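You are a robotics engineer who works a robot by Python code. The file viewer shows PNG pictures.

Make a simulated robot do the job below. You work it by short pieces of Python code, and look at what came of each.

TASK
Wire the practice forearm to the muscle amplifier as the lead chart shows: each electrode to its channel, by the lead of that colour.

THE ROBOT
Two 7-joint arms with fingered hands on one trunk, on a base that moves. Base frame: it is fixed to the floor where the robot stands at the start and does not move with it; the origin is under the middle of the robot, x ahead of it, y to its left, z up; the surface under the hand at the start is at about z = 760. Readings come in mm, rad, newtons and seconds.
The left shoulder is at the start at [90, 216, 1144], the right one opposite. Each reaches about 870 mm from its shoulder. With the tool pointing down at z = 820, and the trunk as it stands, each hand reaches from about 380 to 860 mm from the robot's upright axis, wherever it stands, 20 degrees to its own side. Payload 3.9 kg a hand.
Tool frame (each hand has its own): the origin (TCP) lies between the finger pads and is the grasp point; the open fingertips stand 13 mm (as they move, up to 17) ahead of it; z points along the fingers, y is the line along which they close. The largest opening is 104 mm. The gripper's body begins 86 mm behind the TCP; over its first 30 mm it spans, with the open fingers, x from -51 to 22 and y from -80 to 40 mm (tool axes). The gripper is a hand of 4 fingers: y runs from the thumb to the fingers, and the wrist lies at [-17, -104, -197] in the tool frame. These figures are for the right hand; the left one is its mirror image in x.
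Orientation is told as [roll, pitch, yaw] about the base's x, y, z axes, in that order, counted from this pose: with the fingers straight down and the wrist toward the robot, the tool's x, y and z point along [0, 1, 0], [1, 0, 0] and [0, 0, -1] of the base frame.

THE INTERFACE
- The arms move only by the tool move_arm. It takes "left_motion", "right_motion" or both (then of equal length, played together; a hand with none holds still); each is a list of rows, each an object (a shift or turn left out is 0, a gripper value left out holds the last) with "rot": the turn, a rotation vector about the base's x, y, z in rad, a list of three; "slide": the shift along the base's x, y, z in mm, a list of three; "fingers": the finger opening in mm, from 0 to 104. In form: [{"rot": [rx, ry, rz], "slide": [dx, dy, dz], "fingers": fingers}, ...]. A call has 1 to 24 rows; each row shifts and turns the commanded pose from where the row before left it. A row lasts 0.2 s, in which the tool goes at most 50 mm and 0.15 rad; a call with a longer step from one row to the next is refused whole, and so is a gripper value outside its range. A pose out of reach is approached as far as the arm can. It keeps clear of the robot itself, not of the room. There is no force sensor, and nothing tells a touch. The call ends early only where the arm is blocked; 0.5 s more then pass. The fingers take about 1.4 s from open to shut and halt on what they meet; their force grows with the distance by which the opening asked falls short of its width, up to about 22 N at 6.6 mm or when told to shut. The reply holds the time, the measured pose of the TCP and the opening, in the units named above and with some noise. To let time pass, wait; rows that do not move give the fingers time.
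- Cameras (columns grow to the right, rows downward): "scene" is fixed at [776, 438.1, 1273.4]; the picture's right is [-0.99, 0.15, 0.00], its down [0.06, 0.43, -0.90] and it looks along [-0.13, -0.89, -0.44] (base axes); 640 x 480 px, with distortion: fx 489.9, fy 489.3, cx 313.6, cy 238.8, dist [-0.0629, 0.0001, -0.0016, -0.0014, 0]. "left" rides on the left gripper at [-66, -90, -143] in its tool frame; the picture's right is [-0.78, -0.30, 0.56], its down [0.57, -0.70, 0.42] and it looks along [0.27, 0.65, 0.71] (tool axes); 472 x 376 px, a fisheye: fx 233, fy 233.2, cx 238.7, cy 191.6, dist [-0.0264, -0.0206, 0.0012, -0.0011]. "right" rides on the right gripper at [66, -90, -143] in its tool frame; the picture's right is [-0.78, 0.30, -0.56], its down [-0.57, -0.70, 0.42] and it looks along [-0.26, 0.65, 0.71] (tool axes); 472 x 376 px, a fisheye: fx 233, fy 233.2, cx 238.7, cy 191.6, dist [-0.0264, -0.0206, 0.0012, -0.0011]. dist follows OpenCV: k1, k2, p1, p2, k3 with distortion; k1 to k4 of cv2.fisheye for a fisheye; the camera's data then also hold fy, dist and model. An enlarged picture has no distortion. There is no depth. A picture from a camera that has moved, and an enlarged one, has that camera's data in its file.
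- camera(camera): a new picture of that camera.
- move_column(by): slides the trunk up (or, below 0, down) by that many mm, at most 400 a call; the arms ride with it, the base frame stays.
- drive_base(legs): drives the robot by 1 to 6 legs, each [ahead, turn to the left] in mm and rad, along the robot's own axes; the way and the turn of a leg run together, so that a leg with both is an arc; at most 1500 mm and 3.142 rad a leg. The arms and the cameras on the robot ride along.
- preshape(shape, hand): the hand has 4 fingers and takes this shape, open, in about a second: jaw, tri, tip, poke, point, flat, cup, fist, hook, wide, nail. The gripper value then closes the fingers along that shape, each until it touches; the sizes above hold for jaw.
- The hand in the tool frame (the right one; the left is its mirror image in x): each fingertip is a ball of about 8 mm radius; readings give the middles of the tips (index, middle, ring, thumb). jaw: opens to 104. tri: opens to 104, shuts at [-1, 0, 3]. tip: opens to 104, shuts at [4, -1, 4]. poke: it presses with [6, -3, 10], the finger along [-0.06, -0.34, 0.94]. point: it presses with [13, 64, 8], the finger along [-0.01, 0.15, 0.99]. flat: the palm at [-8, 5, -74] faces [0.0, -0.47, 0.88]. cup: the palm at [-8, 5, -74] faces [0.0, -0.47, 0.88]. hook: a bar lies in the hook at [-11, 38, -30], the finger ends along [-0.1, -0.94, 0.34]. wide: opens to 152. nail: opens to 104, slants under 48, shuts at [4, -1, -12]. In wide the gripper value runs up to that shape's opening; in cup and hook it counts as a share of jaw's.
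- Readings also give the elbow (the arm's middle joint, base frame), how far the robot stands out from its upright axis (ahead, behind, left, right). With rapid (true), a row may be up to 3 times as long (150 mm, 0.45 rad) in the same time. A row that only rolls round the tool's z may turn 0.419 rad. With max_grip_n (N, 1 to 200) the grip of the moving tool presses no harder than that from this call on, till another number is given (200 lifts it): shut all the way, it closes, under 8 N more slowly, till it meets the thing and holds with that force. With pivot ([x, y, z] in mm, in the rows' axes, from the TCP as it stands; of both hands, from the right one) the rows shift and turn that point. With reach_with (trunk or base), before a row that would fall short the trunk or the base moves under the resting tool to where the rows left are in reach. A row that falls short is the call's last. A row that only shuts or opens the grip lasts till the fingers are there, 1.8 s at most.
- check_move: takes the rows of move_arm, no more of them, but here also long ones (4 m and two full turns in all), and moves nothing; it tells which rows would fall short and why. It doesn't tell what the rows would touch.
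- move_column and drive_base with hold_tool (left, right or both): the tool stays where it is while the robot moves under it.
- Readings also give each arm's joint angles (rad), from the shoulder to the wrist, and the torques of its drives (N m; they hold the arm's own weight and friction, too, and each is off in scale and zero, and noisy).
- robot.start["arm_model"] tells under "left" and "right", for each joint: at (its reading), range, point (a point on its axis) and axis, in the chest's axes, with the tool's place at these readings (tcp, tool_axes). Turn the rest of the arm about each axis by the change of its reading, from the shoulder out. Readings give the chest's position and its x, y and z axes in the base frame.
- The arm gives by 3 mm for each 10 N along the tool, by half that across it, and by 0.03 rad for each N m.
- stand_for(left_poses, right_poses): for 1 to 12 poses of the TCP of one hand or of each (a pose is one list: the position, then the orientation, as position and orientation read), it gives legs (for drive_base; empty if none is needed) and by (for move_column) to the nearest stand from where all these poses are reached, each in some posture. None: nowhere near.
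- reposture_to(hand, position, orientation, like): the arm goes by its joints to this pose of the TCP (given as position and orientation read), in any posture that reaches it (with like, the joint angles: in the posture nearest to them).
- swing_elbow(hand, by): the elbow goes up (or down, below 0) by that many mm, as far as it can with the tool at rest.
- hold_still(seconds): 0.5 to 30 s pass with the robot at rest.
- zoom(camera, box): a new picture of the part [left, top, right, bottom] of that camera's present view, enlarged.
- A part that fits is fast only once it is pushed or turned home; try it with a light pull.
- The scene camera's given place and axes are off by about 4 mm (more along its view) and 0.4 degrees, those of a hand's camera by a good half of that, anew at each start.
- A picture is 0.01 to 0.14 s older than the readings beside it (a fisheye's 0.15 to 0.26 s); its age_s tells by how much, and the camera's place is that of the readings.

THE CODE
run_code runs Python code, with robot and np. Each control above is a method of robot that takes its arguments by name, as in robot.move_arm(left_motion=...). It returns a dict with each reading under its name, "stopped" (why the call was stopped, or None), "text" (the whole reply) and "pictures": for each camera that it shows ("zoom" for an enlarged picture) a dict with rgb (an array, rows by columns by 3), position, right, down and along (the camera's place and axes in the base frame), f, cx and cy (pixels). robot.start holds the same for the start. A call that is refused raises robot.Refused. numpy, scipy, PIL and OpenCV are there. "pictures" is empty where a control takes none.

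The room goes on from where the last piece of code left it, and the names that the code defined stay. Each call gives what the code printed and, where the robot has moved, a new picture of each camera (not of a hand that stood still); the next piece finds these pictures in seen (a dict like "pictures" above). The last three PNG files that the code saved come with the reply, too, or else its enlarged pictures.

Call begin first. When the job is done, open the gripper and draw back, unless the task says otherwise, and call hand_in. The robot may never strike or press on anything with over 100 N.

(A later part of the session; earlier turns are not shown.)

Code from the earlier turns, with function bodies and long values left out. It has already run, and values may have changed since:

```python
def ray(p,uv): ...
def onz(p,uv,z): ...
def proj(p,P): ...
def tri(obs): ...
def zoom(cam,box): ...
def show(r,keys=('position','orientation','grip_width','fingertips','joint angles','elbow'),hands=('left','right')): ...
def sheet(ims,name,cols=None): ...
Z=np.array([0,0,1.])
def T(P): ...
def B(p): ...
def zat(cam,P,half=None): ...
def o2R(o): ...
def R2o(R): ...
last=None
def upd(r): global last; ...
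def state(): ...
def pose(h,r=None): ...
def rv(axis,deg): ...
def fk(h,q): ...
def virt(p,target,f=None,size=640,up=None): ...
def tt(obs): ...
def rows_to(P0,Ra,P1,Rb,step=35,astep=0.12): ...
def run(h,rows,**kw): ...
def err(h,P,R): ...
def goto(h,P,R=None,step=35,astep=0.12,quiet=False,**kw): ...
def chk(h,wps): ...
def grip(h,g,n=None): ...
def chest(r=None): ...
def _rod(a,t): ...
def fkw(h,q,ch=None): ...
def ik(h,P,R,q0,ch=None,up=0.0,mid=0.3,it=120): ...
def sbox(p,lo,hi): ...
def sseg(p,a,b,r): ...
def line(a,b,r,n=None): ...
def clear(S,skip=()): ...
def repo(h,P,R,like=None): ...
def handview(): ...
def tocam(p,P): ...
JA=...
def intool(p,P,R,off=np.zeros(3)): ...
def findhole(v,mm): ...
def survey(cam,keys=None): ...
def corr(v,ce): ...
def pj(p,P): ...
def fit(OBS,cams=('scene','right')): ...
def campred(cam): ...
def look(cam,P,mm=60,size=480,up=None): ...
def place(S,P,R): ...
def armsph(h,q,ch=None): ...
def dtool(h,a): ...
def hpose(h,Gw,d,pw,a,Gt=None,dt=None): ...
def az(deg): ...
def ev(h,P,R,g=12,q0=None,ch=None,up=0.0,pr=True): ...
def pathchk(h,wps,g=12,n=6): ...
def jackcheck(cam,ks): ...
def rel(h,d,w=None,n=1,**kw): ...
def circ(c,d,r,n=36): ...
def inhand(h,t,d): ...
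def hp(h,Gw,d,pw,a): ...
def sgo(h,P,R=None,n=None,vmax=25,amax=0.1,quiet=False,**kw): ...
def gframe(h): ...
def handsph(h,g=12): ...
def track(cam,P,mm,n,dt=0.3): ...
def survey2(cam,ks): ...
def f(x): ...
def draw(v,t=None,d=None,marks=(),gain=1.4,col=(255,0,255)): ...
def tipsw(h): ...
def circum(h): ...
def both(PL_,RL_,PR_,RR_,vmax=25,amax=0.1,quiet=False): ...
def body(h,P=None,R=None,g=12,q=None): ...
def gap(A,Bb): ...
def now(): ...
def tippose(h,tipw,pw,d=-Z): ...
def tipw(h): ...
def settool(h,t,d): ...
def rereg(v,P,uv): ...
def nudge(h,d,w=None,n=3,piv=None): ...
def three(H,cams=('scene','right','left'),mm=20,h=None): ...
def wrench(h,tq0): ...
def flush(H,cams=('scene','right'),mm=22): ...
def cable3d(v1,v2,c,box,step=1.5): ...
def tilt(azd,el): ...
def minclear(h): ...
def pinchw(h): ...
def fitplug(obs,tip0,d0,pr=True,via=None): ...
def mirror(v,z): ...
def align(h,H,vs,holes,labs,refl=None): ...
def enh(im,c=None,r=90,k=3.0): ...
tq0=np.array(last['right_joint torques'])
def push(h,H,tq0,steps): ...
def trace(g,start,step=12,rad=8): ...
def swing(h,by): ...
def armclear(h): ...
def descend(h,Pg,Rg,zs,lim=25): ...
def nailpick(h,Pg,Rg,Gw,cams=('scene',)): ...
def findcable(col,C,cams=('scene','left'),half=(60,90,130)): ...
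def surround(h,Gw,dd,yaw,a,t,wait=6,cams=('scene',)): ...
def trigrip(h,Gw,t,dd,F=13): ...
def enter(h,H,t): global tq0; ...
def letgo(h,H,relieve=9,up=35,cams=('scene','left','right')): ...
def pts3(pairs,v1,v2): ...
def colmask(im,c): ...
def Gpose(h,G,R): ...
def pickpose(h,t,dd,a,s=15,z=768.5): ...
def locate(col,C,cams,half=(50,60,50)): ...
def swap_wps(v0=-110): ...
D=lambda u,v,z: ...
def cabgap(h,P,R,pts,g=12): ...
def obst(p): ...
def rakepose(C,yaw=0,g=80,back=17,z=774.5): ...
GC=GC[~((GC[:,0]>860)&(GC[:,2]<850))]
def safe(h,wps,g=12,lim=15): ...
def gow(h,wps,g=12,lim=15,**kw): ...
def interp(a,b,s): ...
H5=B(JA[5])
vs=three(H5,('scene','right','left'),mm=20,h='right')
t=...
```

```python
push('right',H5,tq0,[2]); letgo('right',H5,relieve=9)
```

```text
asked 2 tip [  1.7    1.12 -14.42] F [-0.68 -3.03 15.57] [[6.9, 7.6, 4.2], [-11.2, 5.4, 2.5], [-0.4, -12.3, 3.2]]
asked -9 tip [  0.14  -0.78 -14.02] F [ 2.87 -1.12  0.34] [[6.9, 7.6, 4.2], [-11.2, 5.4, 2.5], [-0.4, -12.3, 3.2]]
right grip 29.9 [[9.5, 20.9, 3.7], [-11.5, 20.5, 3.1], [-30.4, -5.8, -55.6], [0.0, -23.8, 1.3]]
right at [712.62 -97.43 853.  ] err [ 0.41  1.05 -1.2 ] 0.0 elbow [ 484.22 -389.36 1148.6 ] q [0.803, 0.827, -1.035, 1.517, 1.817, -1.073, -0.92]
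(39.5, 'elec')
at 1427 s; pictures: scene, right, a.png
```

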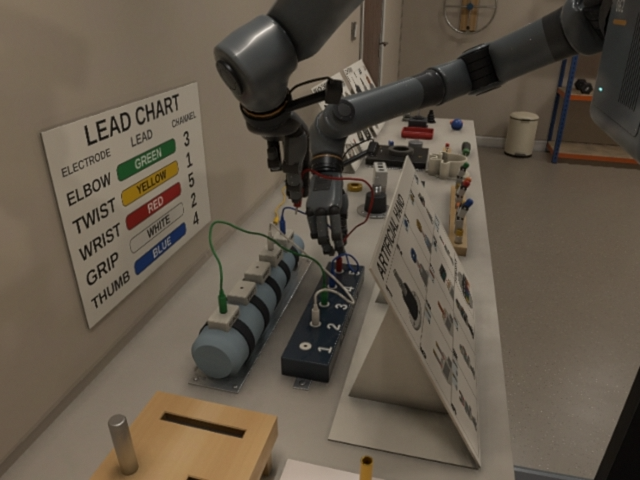

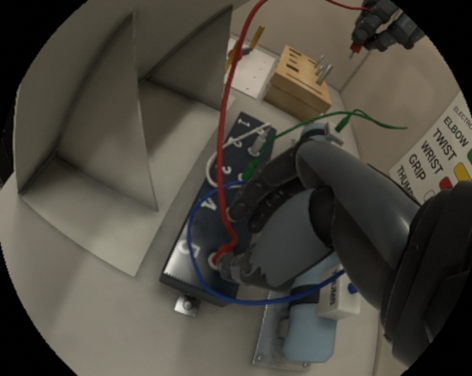

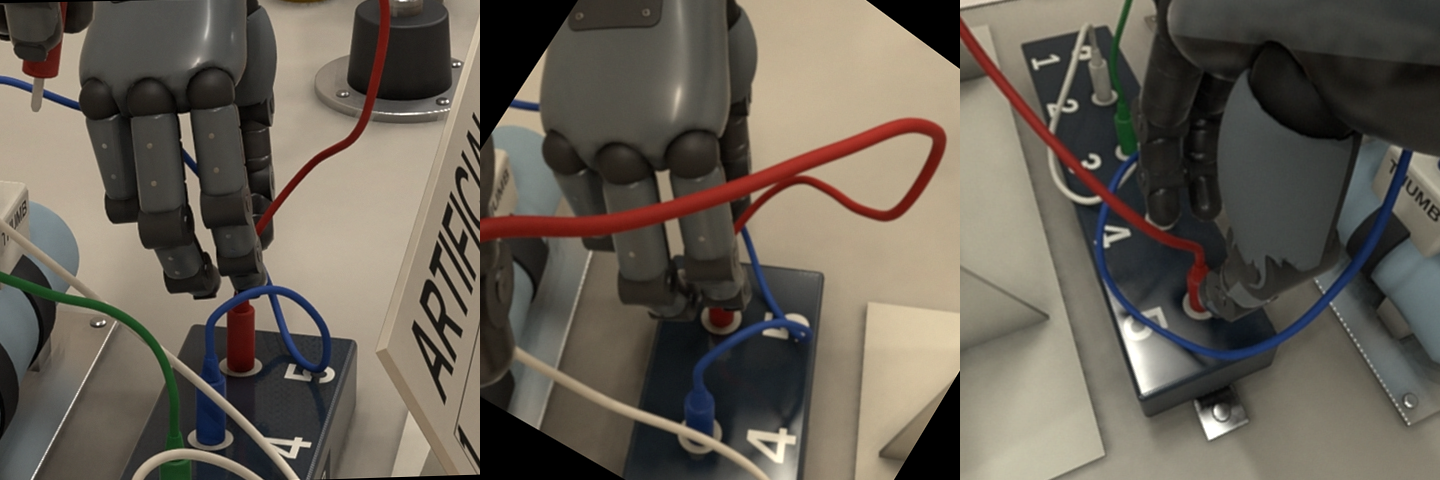

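```python
P,R=pose('right'); sgo('right',P+D(10,0,38),vmax=10)
ims=[draw(look(c,H5+D(10,0,80),mm=110,up=Z)) for c in ('scene','right')]
sgo('right',P+D(35,-5,85),vmax=10); print(minclear('right'))
ims+=[draw(look(c,H5+D(10,0,100),mm=130,up=Z)) for c in ('scene','right')]
sheet(ims,'a.png',2); now()
```

```text
right at [722.37 -96.74 890.8 ] err [ 0.25 -0.69  0.2 ] 0.0 elbow [ 486.77 -392.93 1163.1 ] q [0.843, 0.857, -0.997, 1.552, 1.838, -1.126, -0.874]
right at [ 748.19 -102.52  937.6 ] err [-0.57  0.09  0.4 ] 0.0 elbow [ 497.28 -387.75 1178.3 ] q [0.916, 0.859, -0.942, 1.504, 1.88, -1.22, -0.859]
(80.2, 'elec')
left hand [(125.4, 'poster'), (159.7, 'elec')] arm [(204.1, 'poster'), (260.5, 'wall')]
right hand [(80.2, 'elec'), (93.5, 'arm')] arm [(149.3, 'poster'), (209.9, 'wall')]
between 98
at 1432 s; pictures: scene, right, a.png
```

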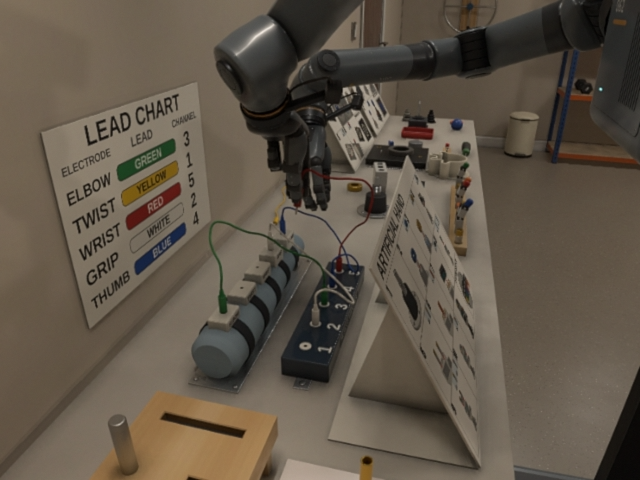

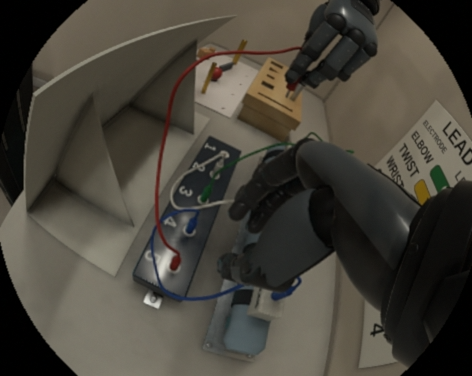

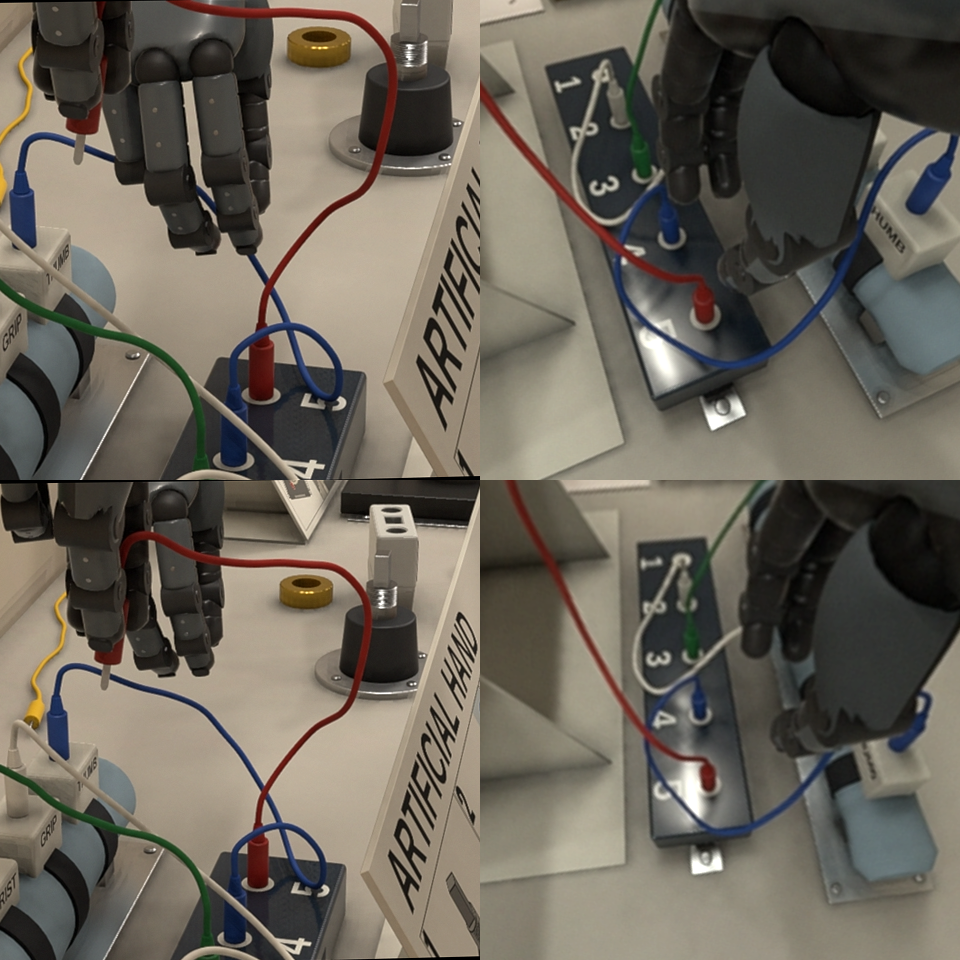

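```python
P,R=pose('right'); Rv=hp('right',[815,-165,1010],-Z,az(55),5)
gow('right',[(P+D(20,-15,50),R),Rv],30,vmax=15)
HW=B(JA['WRIST']); t,dd=tipw('left'); vs=[look(c,t+Z*12,mm=28,up=Z) for c in ('scene','right','left')]
sheet([draw(v,t,dd) for v in vs]+flush(H5,('scene',)),'a.png'); print(circum('left'))
```

```text
path: hand (86.5, 'elec') arm (155.1, 'poster') ik 0.0 q [ 0.93  1.11 -0.91  1.71  1.63 -0.97 -0.26]
right at [ 768.44 -116.99  988.8 ] err [-0.25 -0.53 -1.2 ] 0.0 elbow [ 510.23 -390.36 1207.2 ] q [1.0, 0.892, -0.913, 1.464, 1.95, -1.306, -0.853]
right at [ 813.53 -165.53 1014.6 ] err [-0.1  -0.21 -0.71] 0.24 elbow [ 473.69 -438.9  1230.9 ] q [0.974, 1.129, -0.962, 1.714, 1.663, -0.948, -0.262]
(array([-0.42, -0.65]), np.float64(11.575701722583222), array([125.,   6., -81.]))
at 1435 s; pictures: scene, right, a.png
```

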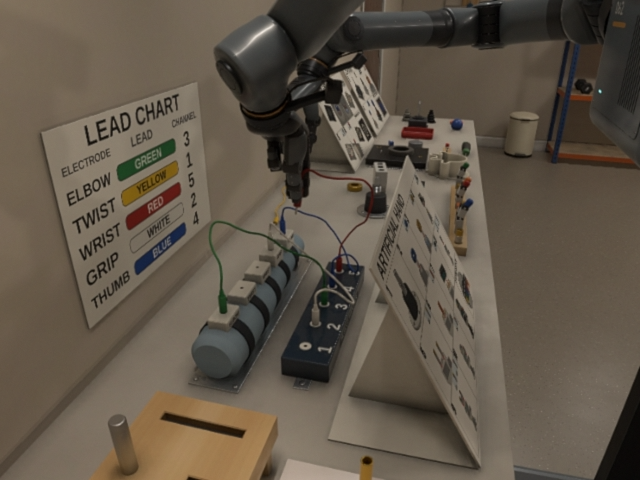

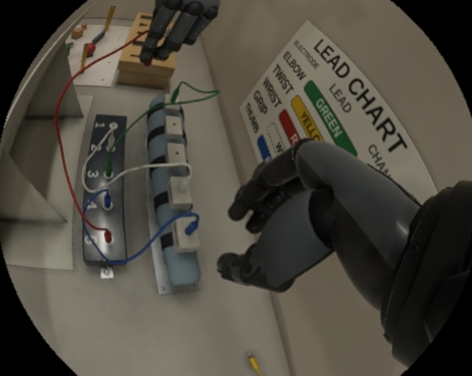

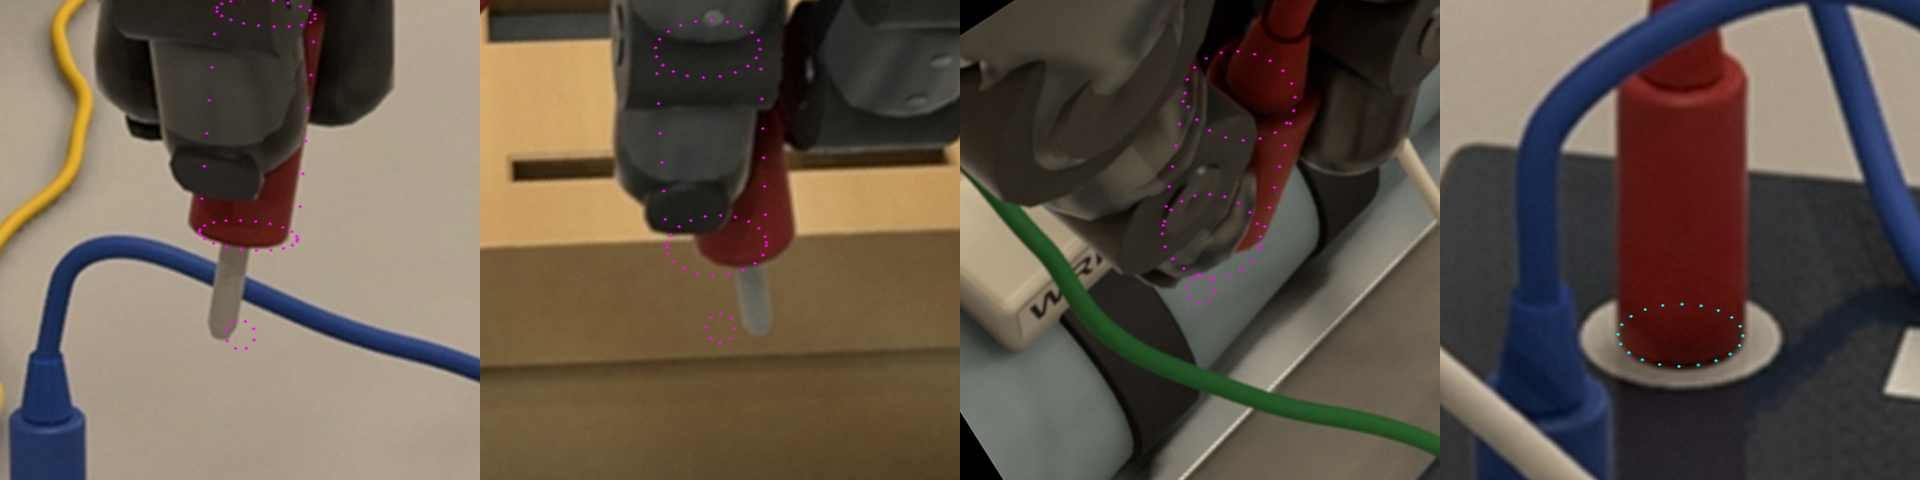

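```python
t,dd=fitplug([(vs[0],{'tip':(223,326),'face':(240,228),'axis':[(272,40)]}),(vs[1],{'tip':(278,323),'face':(265,235)}),(vs[2],{'rear':(305,83),'relief':(330,27)})],t,dd,via=pinchw('left'))
settool('left',t,dd)
for y in (-70,-85,-100): print(y,[cabgap('left',*tippose('left',HW+D(0,dv,dz),az(y)),GC) for dv,dz in ((-14,55),(0,15),(0,-12))])
YAW=-85
ws=[tippose('left',HW+D(-10,-14,115),az(YAW)),tippose('left',HW+D(0,-14,55),az(YAW)),tippose('left',HW+D(0,-8,30),az(YAW))]
print([round(gap(body('left',*w),body('right'))) for w in ws])
gow('left',ws,vmax=10); now()
sheet([draw(look(c,HW+D(-20,10,60),mm=120,up=Z)) for c in ('scene','right','left')],'a.png')
```

```text
fit res [-1.1 -0.5 -0.5 -0.4 -0.  -0.9  0.1 -0.8  0.8 -0.2  0.1 -0.2 -0.   0.2 -0.6] tip [743.27  74.91 985.78] dir [ 0.16  0.15 -0.98] pinch from face 18.5
in hand: tip [ 6.23 -2.62 33.89] dir [ 0.27 -0.12  0.96]
-70 [(np.float64(16.3), array([822.,  70., 944.])), (np.float64(-8.6), array([828.,  74., 946.])), (np.float64(-14.7), array([842., 118., 980.]))]
-85 [(np.float64(18.0), array([822.,  70., 944.])), (np.float64(-3.4), array([828.,  74., 946.])), (np.float64(-7.1), array([856., 110., 976.]))]
-100 [(np.float64(21.4), array([828.,  72., 944.])), (np.float64(5.9), array([828.,  74., 946.])), (np.float64(4.6), array([866., 102., 968.]))]
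[110, 119, 129]
path: hand (56.8, 'elec') arm (101.5, 'poster') ik 0.0 q [ 1.19  0.38 -1.    0.67  2.   -1.3  -1.11]
left at [ 819.08   23.33 1008.3 ] err [ 1.   -0.32 -0.96] 0.24 elbow [ 566.35  295.22 1274.9 ] q [1.449, 0.632, -1.433, 0.998, 2.463, -1.15, -1.012]
left at [829.49  23.76 945.1 ] err [ 0.59 -0.75  2.24] 0.2 elbow [ 571.96  254.21 1232.1 ] q [1.353, 0.45, -1.367, 0.716, 2.391, -1.215, -1.141]
left at [831.51  28.36 923.1 ] err [-1.43  0.64 -0.76] 0.2 elbow [ 570.16  235.71 1218.9 ] q [1.316, 0.377, -1.333, 0.583, 2.36, -1.246, -1.208]
left hand [(57.6, 'elec'), (70.7, 'arm')] arm [(97.6, 'wall'), (129.4, 'poster')]
right hand [(150.1, 'elec'), (150.9, 'wall')] arm [(204.3, 'poster'), (240.0, 'wall')]
between 130
at 1443 s; pictures: scene, left, a.png
```

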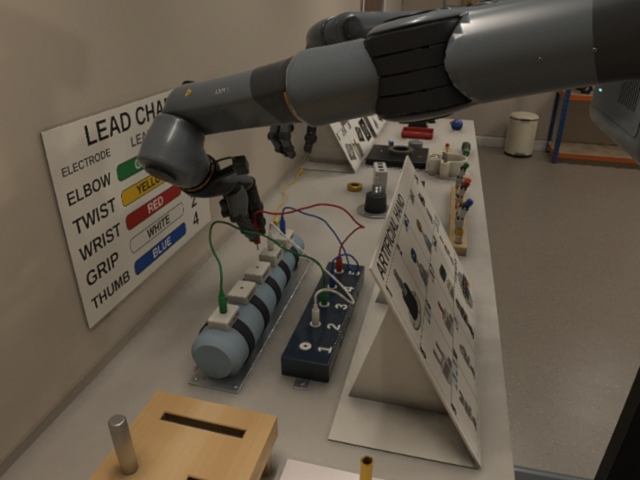

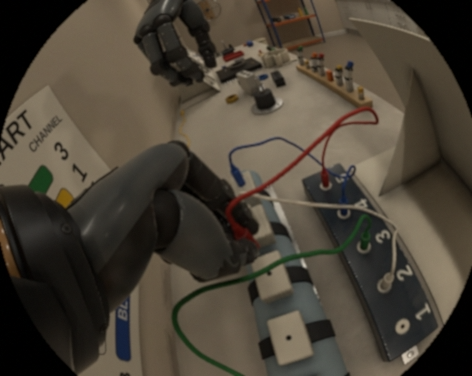

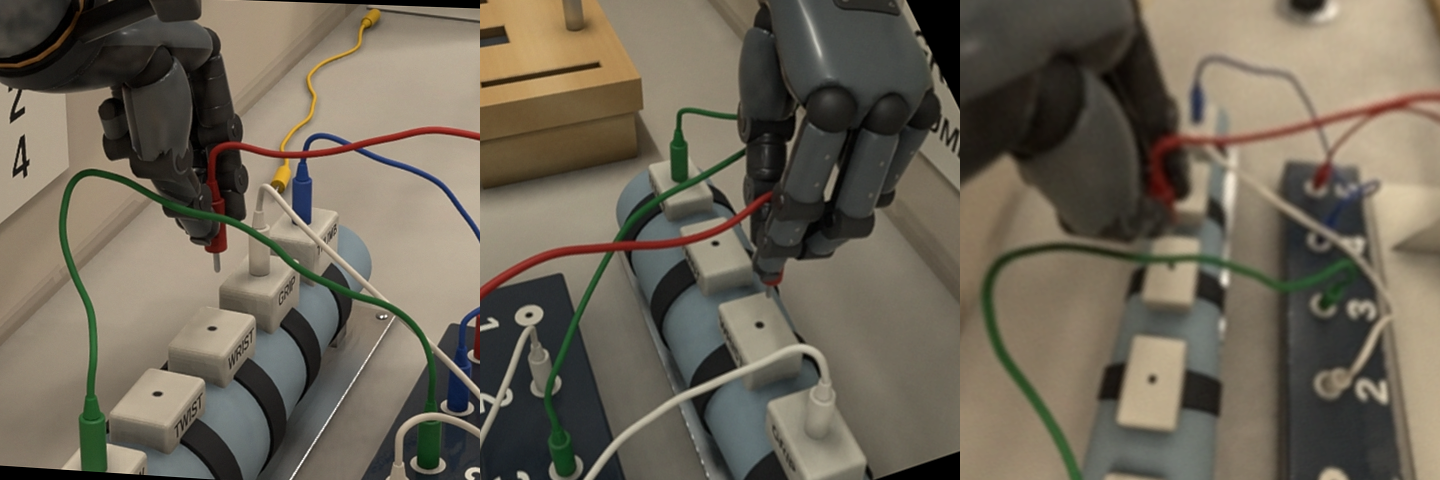

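```python
r=upd(robot.move_column(by=-35,hold_tool='both')); print(r['stopped'],last['chest position'],T(pose('left')[0]),last['left_joint angles'])
print(safe('left',[tippose('left',HW-Z*22,az(YAW))],lim=0))
gow('left',[tippose('left',HW+Z*14,az(YAW))],vmax=6); upd(robot.hold_still(seconds=1)); now()
vs=three(HW,('scene','right','left'),mm=24,h='left')
```

```text
None [180.3, -77.8, 1235.6] [832.51  27.82 923.8 ] [1.358, 0.482, -1.365, 0.749, 2.4, -1.215, -1.136]
path: hand (6.7, 'elec') arm (71.9, 'poster') ik 0.0 q [ 1.23  0.32 -1.1   0.5   2.12 -1.3  -1.23]
True
path: hand (40.9, 'elec') arm (90.5, 'poster') ik 0.0 q [ 1.25  0.45 -1.15  0.74  2.17 -1.27 -1.11]
left at [827.87  36.38 905.8 ] err [2.21 0.63 0.54] 0.2 elbow [ 567.12  259.73 1199.  ] q [1.328, 0.469, -1.358, 0.723, 2.381, -1.218, -1.162]
left hand [(40.0, 'elec'), (53.0, 'arm')] arm [(103.8, 'wall'), (108.0, 'poster')]
right hand [(148.2, 'elec'), (149.9, 'wall')] arm [(200.2, 'poster'), (241.4, 'wall')]
between 142
at 1447 s; pictures: scene, left, a.png
```

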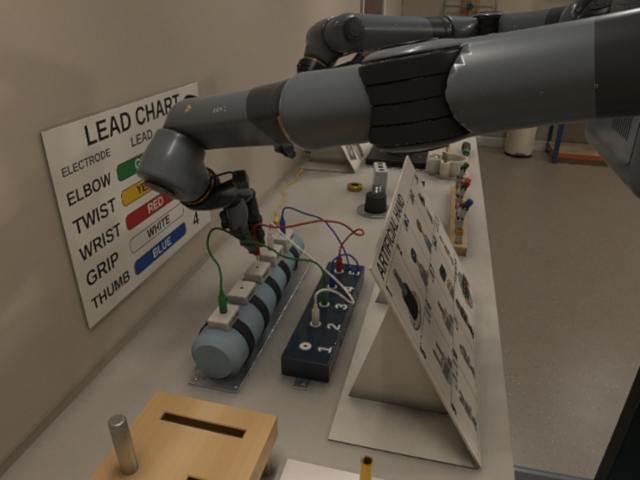

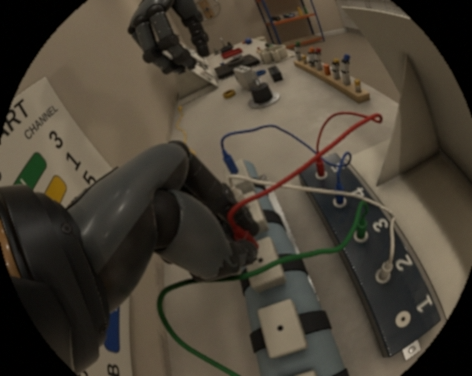

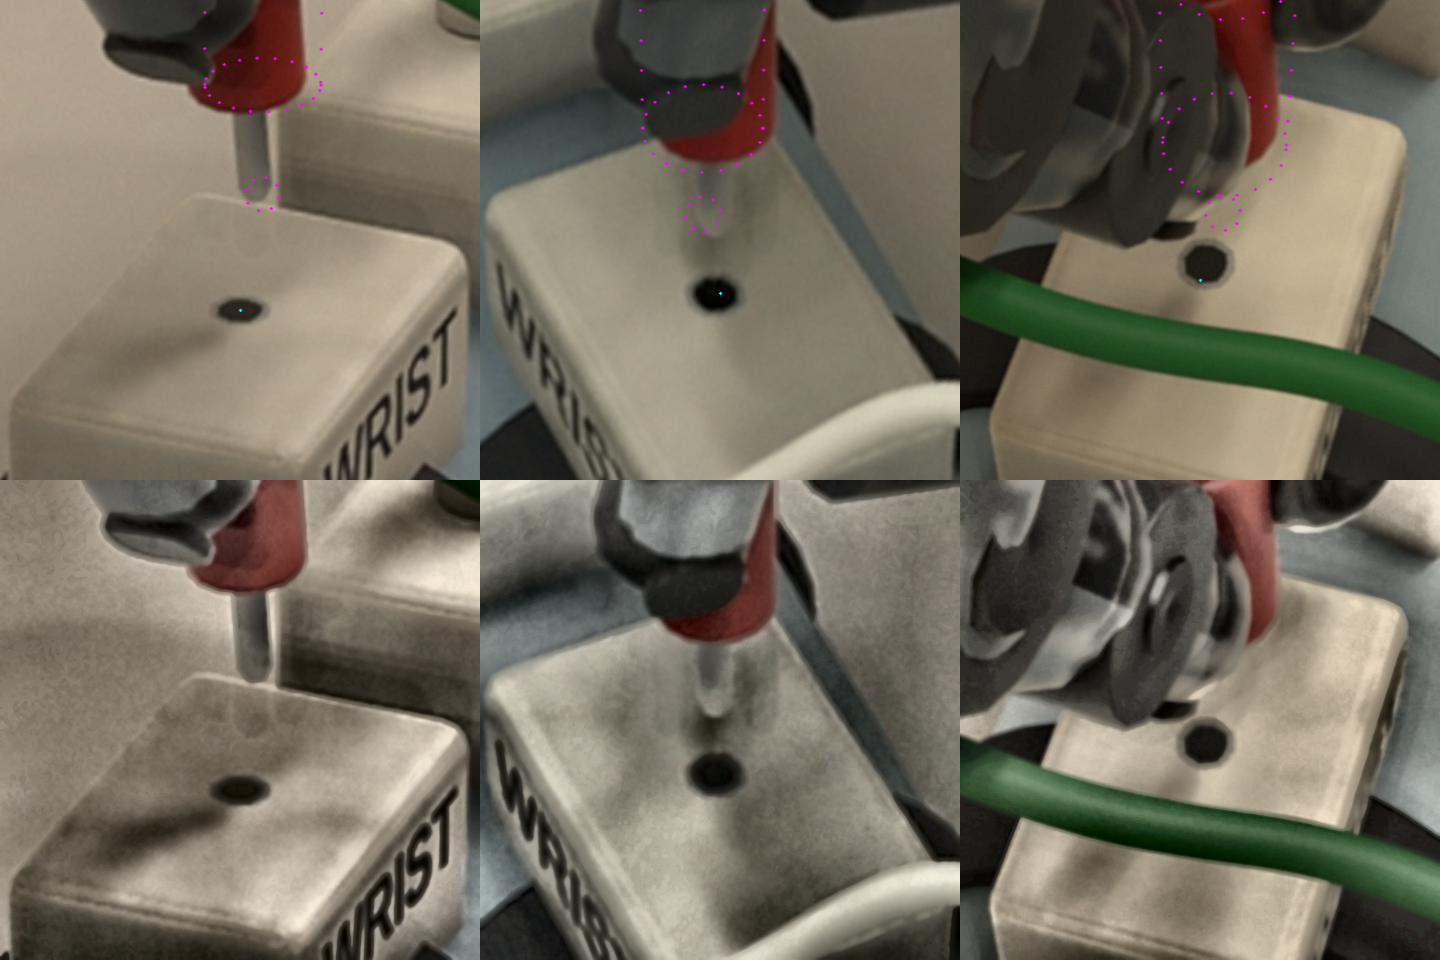

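```python
t,dd=align('left',HW,vs,[(240,310),(235,294),(246,264)],[{'tip':(256,186),'face':(247,83)},{'tip':(234,219),'face':(234,125)},{'axis':[(246,30),(253,120)]}])
sgo('left',*tippose('left',HW+Z*6,az(YAW)),vmax=4); upd(robot.hold_still(seconds=1))
vs=three(HW,('scene','right','left'),mm=20,h='left')
```

```text
fit res [-0.1  0.1  0.1 -0.2 -0.  -0.   0.1  0.1  0.1 -0.   0.2  0.1] tip [826.2   33.38 871.38] dir [-0.04 -0.06 -1.  ] pinch from face 19.4
tip-hole [-0.94 -1.71 13.42] tilt [-2.27 -3.44]
in hand: tip [ 7.33 -1.39 33.77] dir [ 0.22 -0.06  0.97]
left at [828.74  35.89 899.3 ] err [-1.27  0.03 -0.77] 0.52 elbow [ 569.61  266.72 1200.2 ] q [1.337, 0.504, -1.405, 0.82, 2.346, -1.14, -1.115]
at 1449 s; pictures: scene, left, a.png
```

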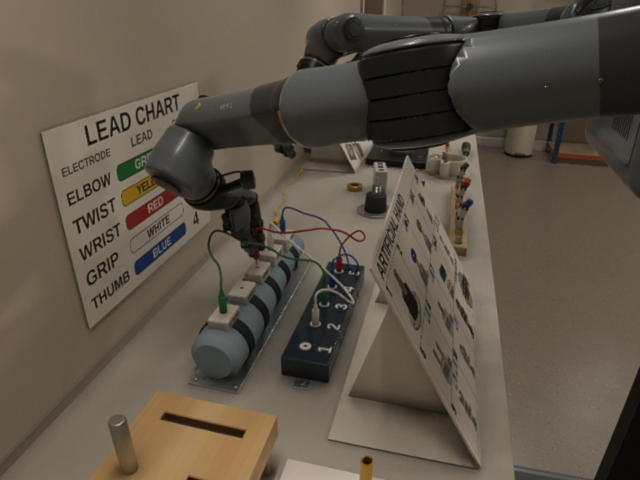

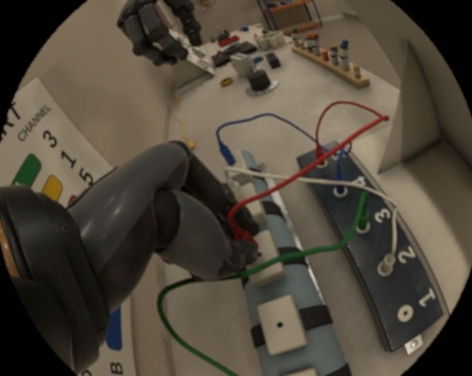

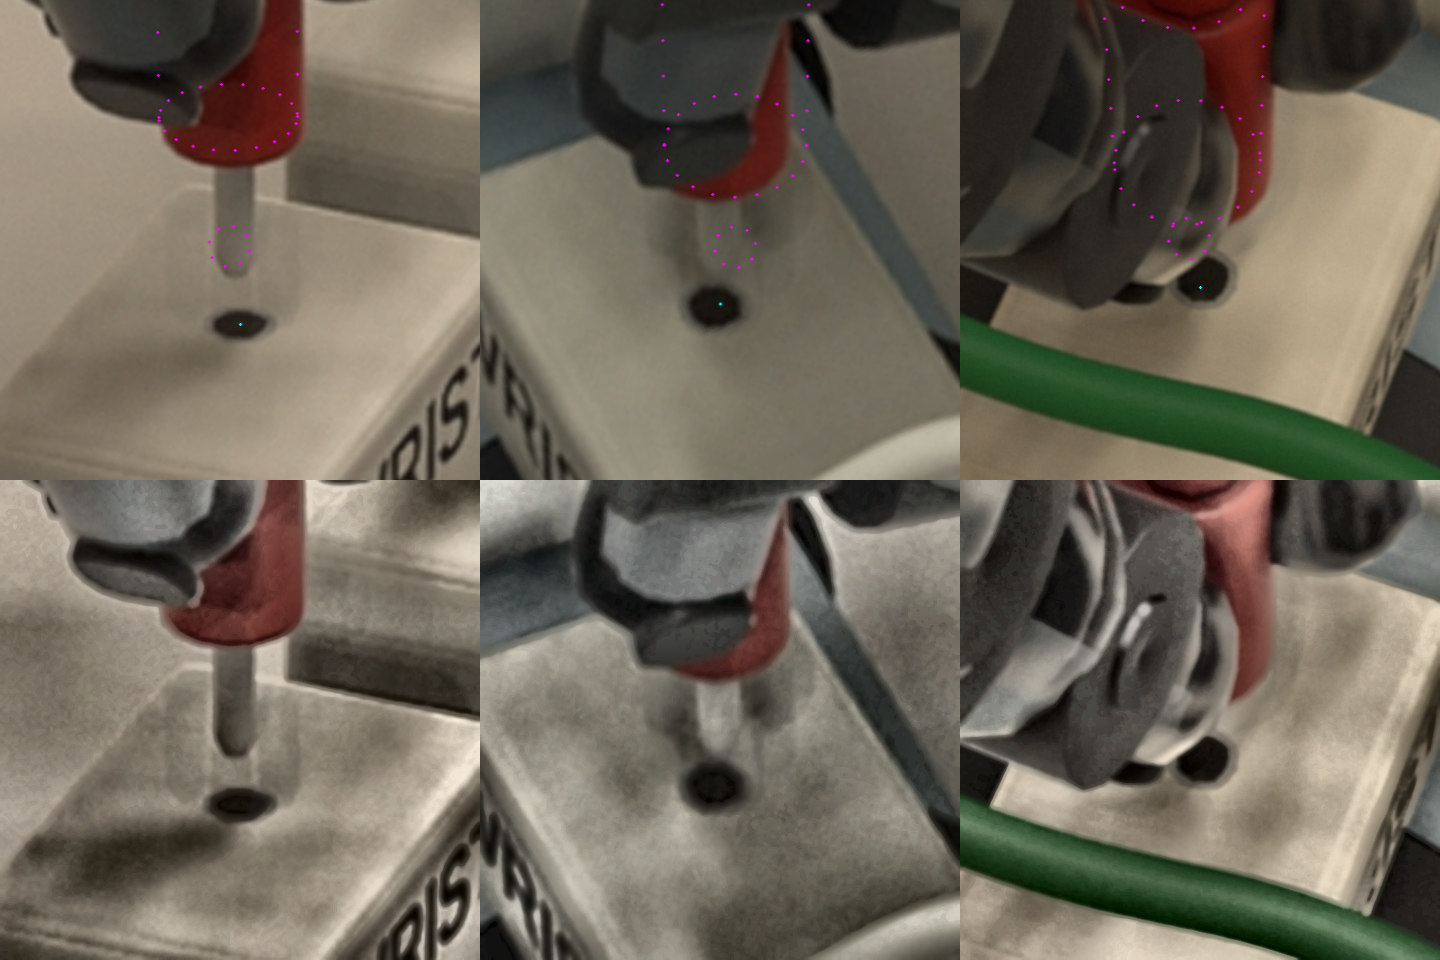

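```python
t,dd=align('left',HW,vs,[(240,324),(234,306),(243,279)],[{'tip':(233,259),'face':(233,132)},{'tip':(239,255),'face':(238,148)},{'axis':[(232,50),(236,160)]}])
print(enter('left',HW,t))
sheet(flush(HW,('scene','right','left')),'a.png')
```

```text
fit res [ 0.1  0.  -0.1 -0.2 -0.1 -0.1  0.1  0.2  0.   0.1  0.3  0.2] tip [827.62  35.29 864.12] dir [-0.01 -0.   -1.  ] pinch from face 20.2
tip-hole [0.48 0.21 6.16] tilt [-0.71 -0.04]
in hand: tip [ 6.88 -2.09 34.66] dir [ 0.21 -0.07  0.97]
moved [-0.   -0.98 -0.8 ] asked [-0.48 -0.21  0.  ]
asked 9.662722845824533 tip [ 0.23  1.18 -3.94] F [1.97 0.78 2.64] [[-6.4, 6.0, 5.2], [10.7, -4.3, -0.2], [2.2, -12.6, 2.6]]
(np.float64(-3.939749613820368), np.float64(2.635225142113519))
at 1452 s; pictures: scene, left, a.png
```

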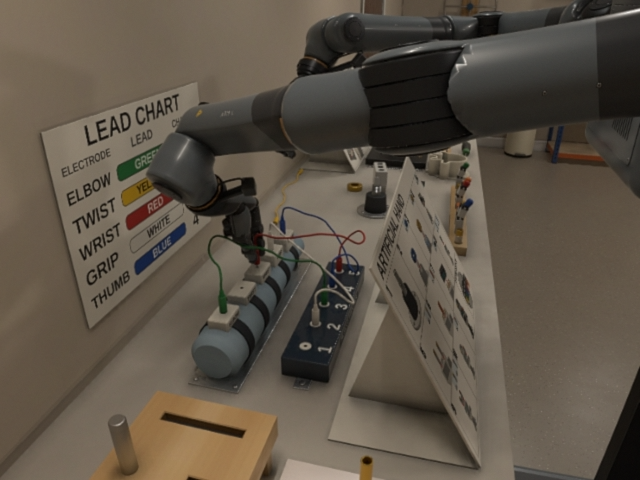

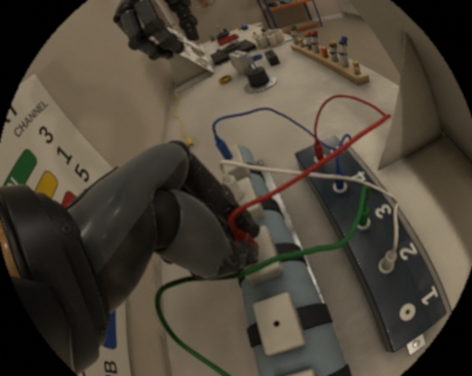

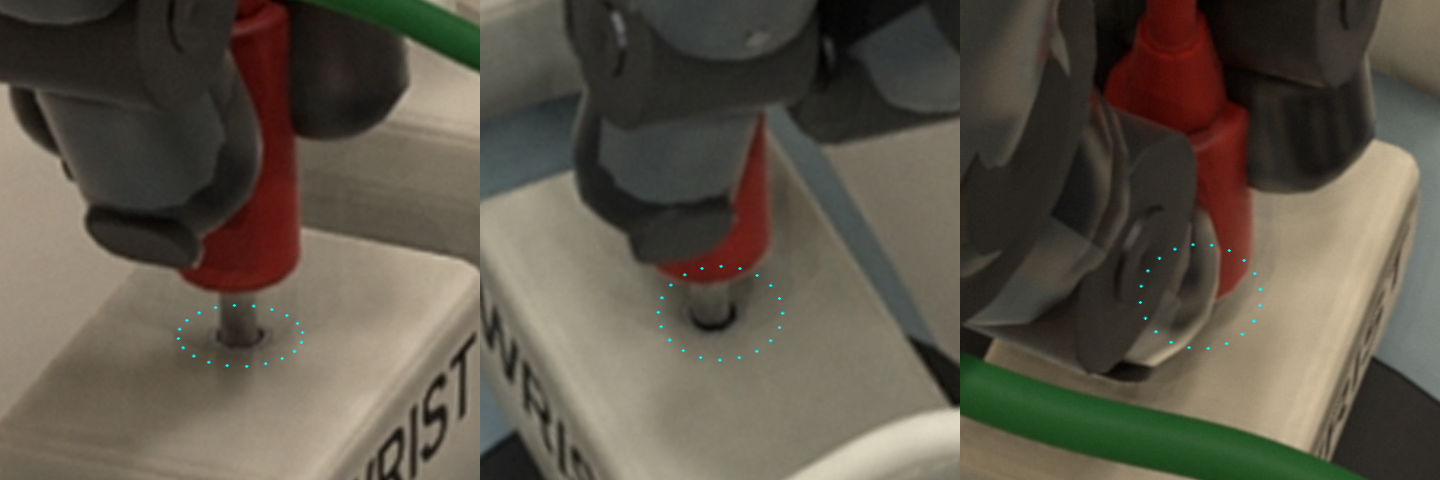

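```python
nudge('left',D(-1.0,0,0),n=2); push('left',HW,tq0,[3,4,3,3,3])
sheet(flush(HW,('scene','right','left')),'a.png')
```

```text
moved [-1.36  0.6   0.2 ] asked [-1. -0.  0.]
asked 3 tip [-1.17  1.14 -5.95] F [3.42 0.93 5.13] [[-6.4, 6.0, 5.2], [10.7, -4.3, -0.2], [2.2, -12.6, 2.6]]
asked 4 tip [ 0.68  0.43 -7.25] F [ 3.27 -0.16  9.82] [[-6.4, 6.0, 5.2], [10.7, -4.3, -0.2], [2.2, -12.6, 2.6]]
asked 3 tip [ 0.83  0.53 -7.65] F [ 2.26  0.97 13.97] [[-6.4, 6.0, 5.2], [10.7, -4.3, -0.2], [2.2, -12.6, 2.6]]
asked 3 tip [-0.13  0.22 -7.45] F [ 2.23  1.29 15.3 ] [[-6.4, 6.0, 5.2], [10.7, -4.3, -0.2], [2.2, -12.6, 2.6]]
asked 3 tip [ -0.59  -0.56 -11.75] F [ 4.36 -0.22 14.71] [[-6.4, 6.0, 5.2], [11.0, -4.9, -0.5], [2.2, -12.6, 2.6]]
at 1460 s; pictures: scene, left, a.png
```

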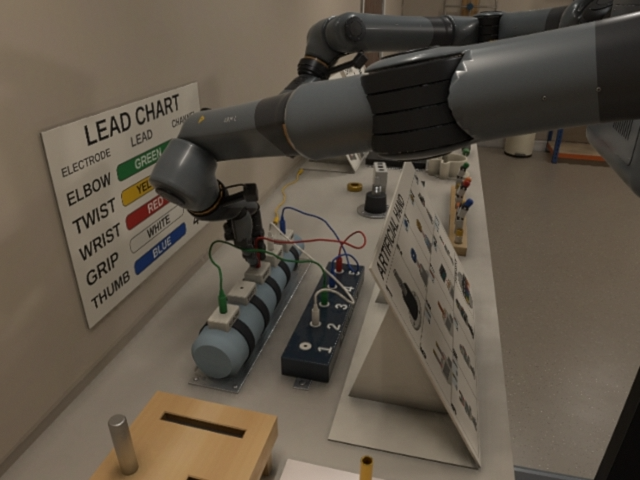

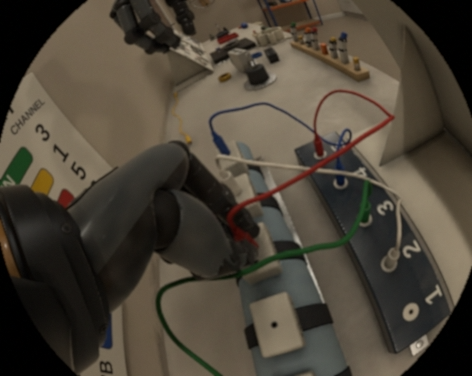

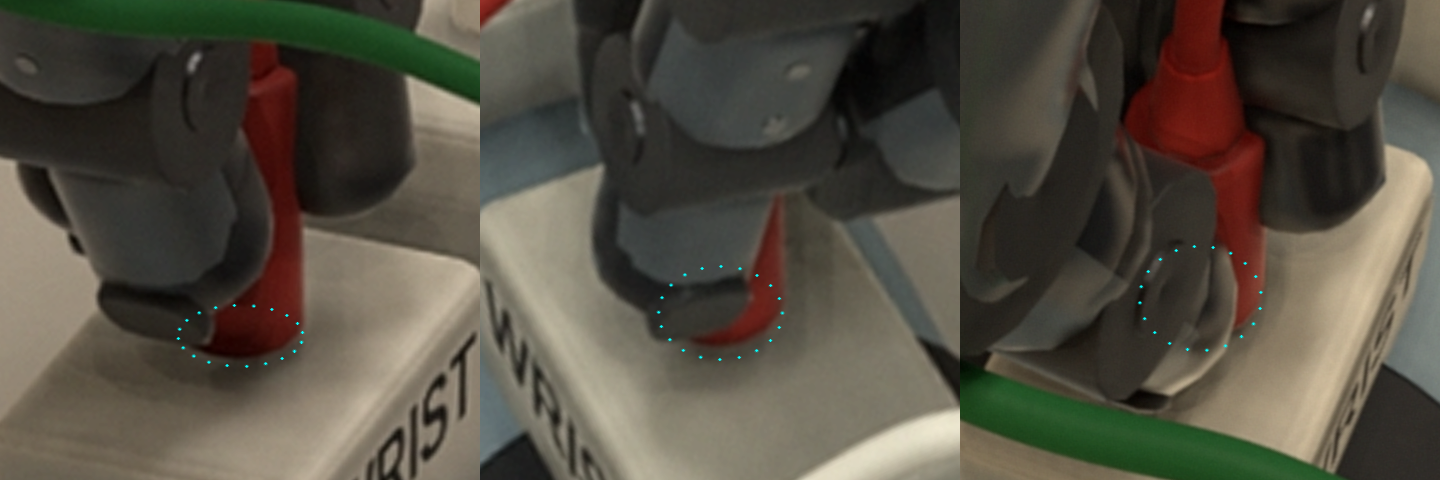

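```python
push('left',HW,tq0,[2.5,2])
sheet(flush(HW,('scene','right','left')),'a.png')
```

```text
asked 2.5 tip [  0.46  -0.62 -14.95] F [ 4.16  1.16 16.12] [[-7.2, 4.9, 4.8], [11.0, -4.9, -0.5], [2.2, -12.6, 2.6]]
asked 2 tip [  0.77  -0.08 -16.15] F [ 4.67  1.68 16.78] [[-7.2, 4.9, 4.8], [11.4, -3.9, -0.1], [2.2, -11.1, 3.7]]
at 1462 s; pictures: scene, left, a.png
```

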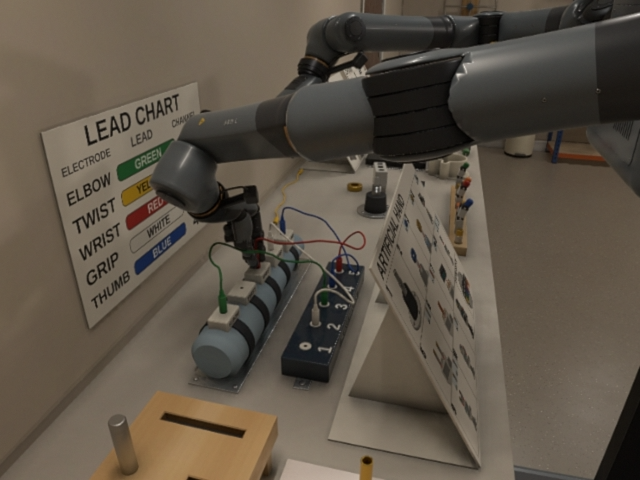

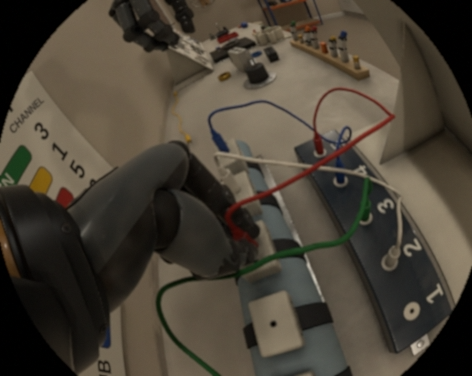

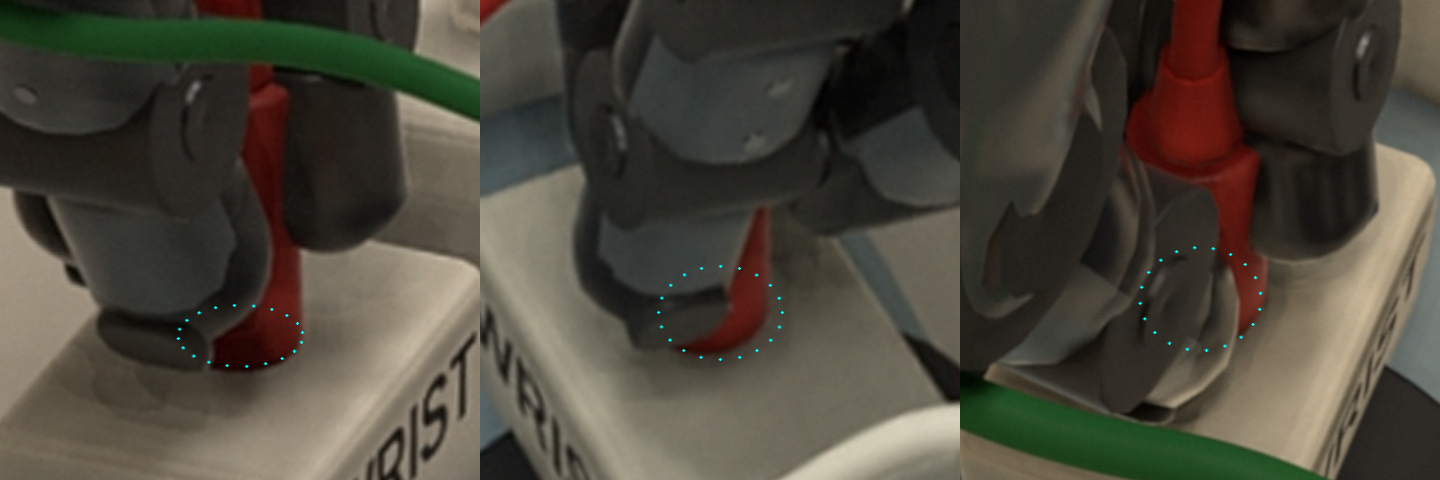

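```python
letgo('left',HW,relieve=11); sheet(flush(HW,('scene','right')),'b.png')
```

```text
asked -11 tip [  0.66   1.59 -15.35] F [ 4.68 -0.12 -1.01] [[-7.2, 4.9, 4.8], [11.4, -3.9, -0.1], [2.2, -11.1, 3.7]]
left grip 27.8 [[-9.3, 21.5, 3.4], [11.2, 23.0, 3.7], [29.8, -7.1, -53.9], [0.5, -22.5, 3.2]]
left at [826.89  35.62 913.9 ] err [0.57 0.69 0.7 ] 0.06 elbow [ 566.34  280.36 1210.8 ] q [1.354, 0.553, -1.412, 0.906, 2.34, -1.119, -1.07]
(47.2, 'elec')
at 1468 s; pictures: scene, left, a.png, b.png
```

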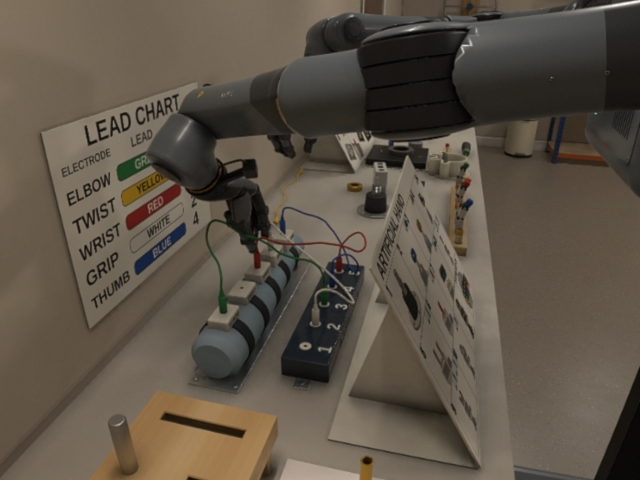

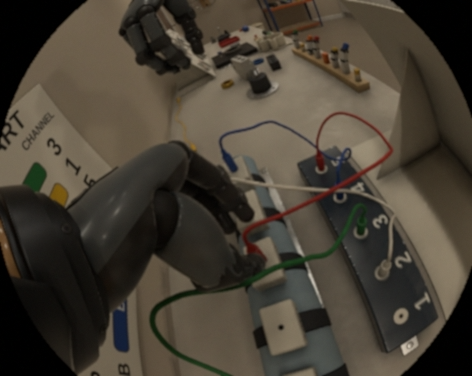

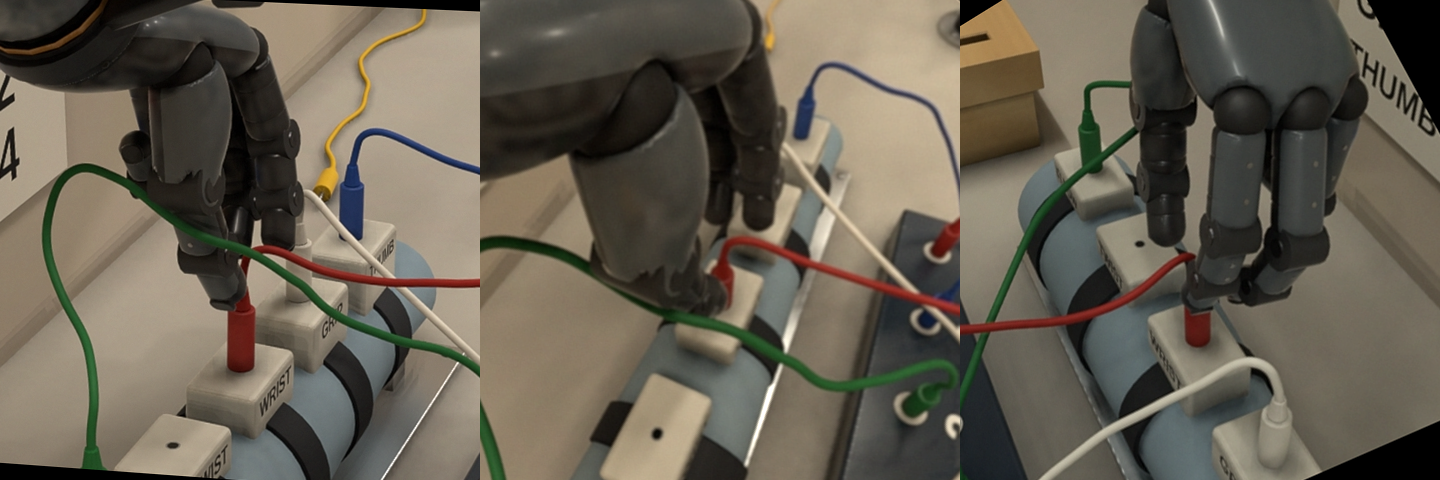

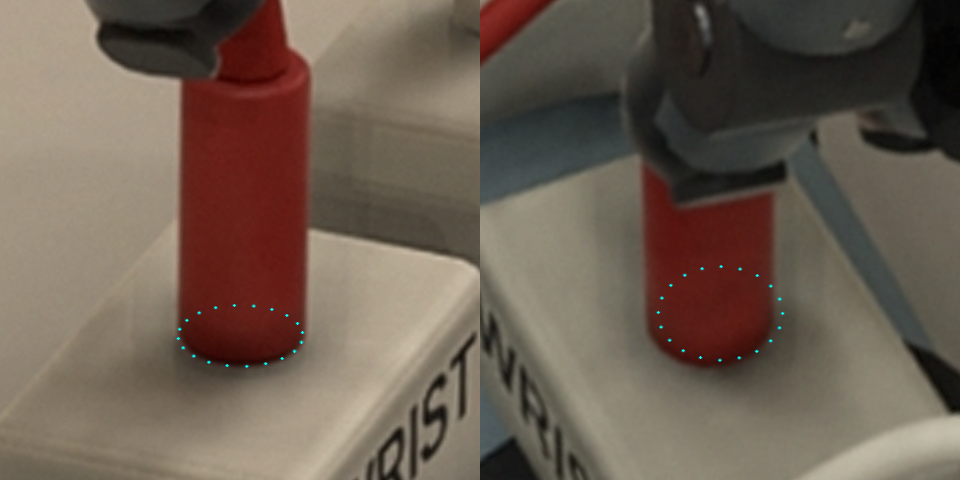

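```python
P,R=pose('left'); sgo('left',P+D(6,-8,10),vmax=5); sgo('left',P+D(14,-10,42),vmax=8)
sheet([draw(look(c,HW+D(0,20,70),mm=110,up=Z)) for c in ('scene','left','right')],'a.png')
```

```text
left at [833.73  28.03 924.1 ] err [-0.84 -0.41 -0.2 ] 0.06 elbow [ 569.69  269.27 1213.7 ] q [1.372, 0.522, -1.395, 0.857, 2.334, -1.145, -1.063]
left at [838.67  26.49 956.7 ] err [ 2.22 -0.87 -0.8 ] 0.0 elbow [ 573.12  266.19 1232.9 ] q [1.447, 0.534, -1.44, 0.85, 2.403, -1.171, -1.049]
at 1471 s; pictures: scene, left, a.png
```

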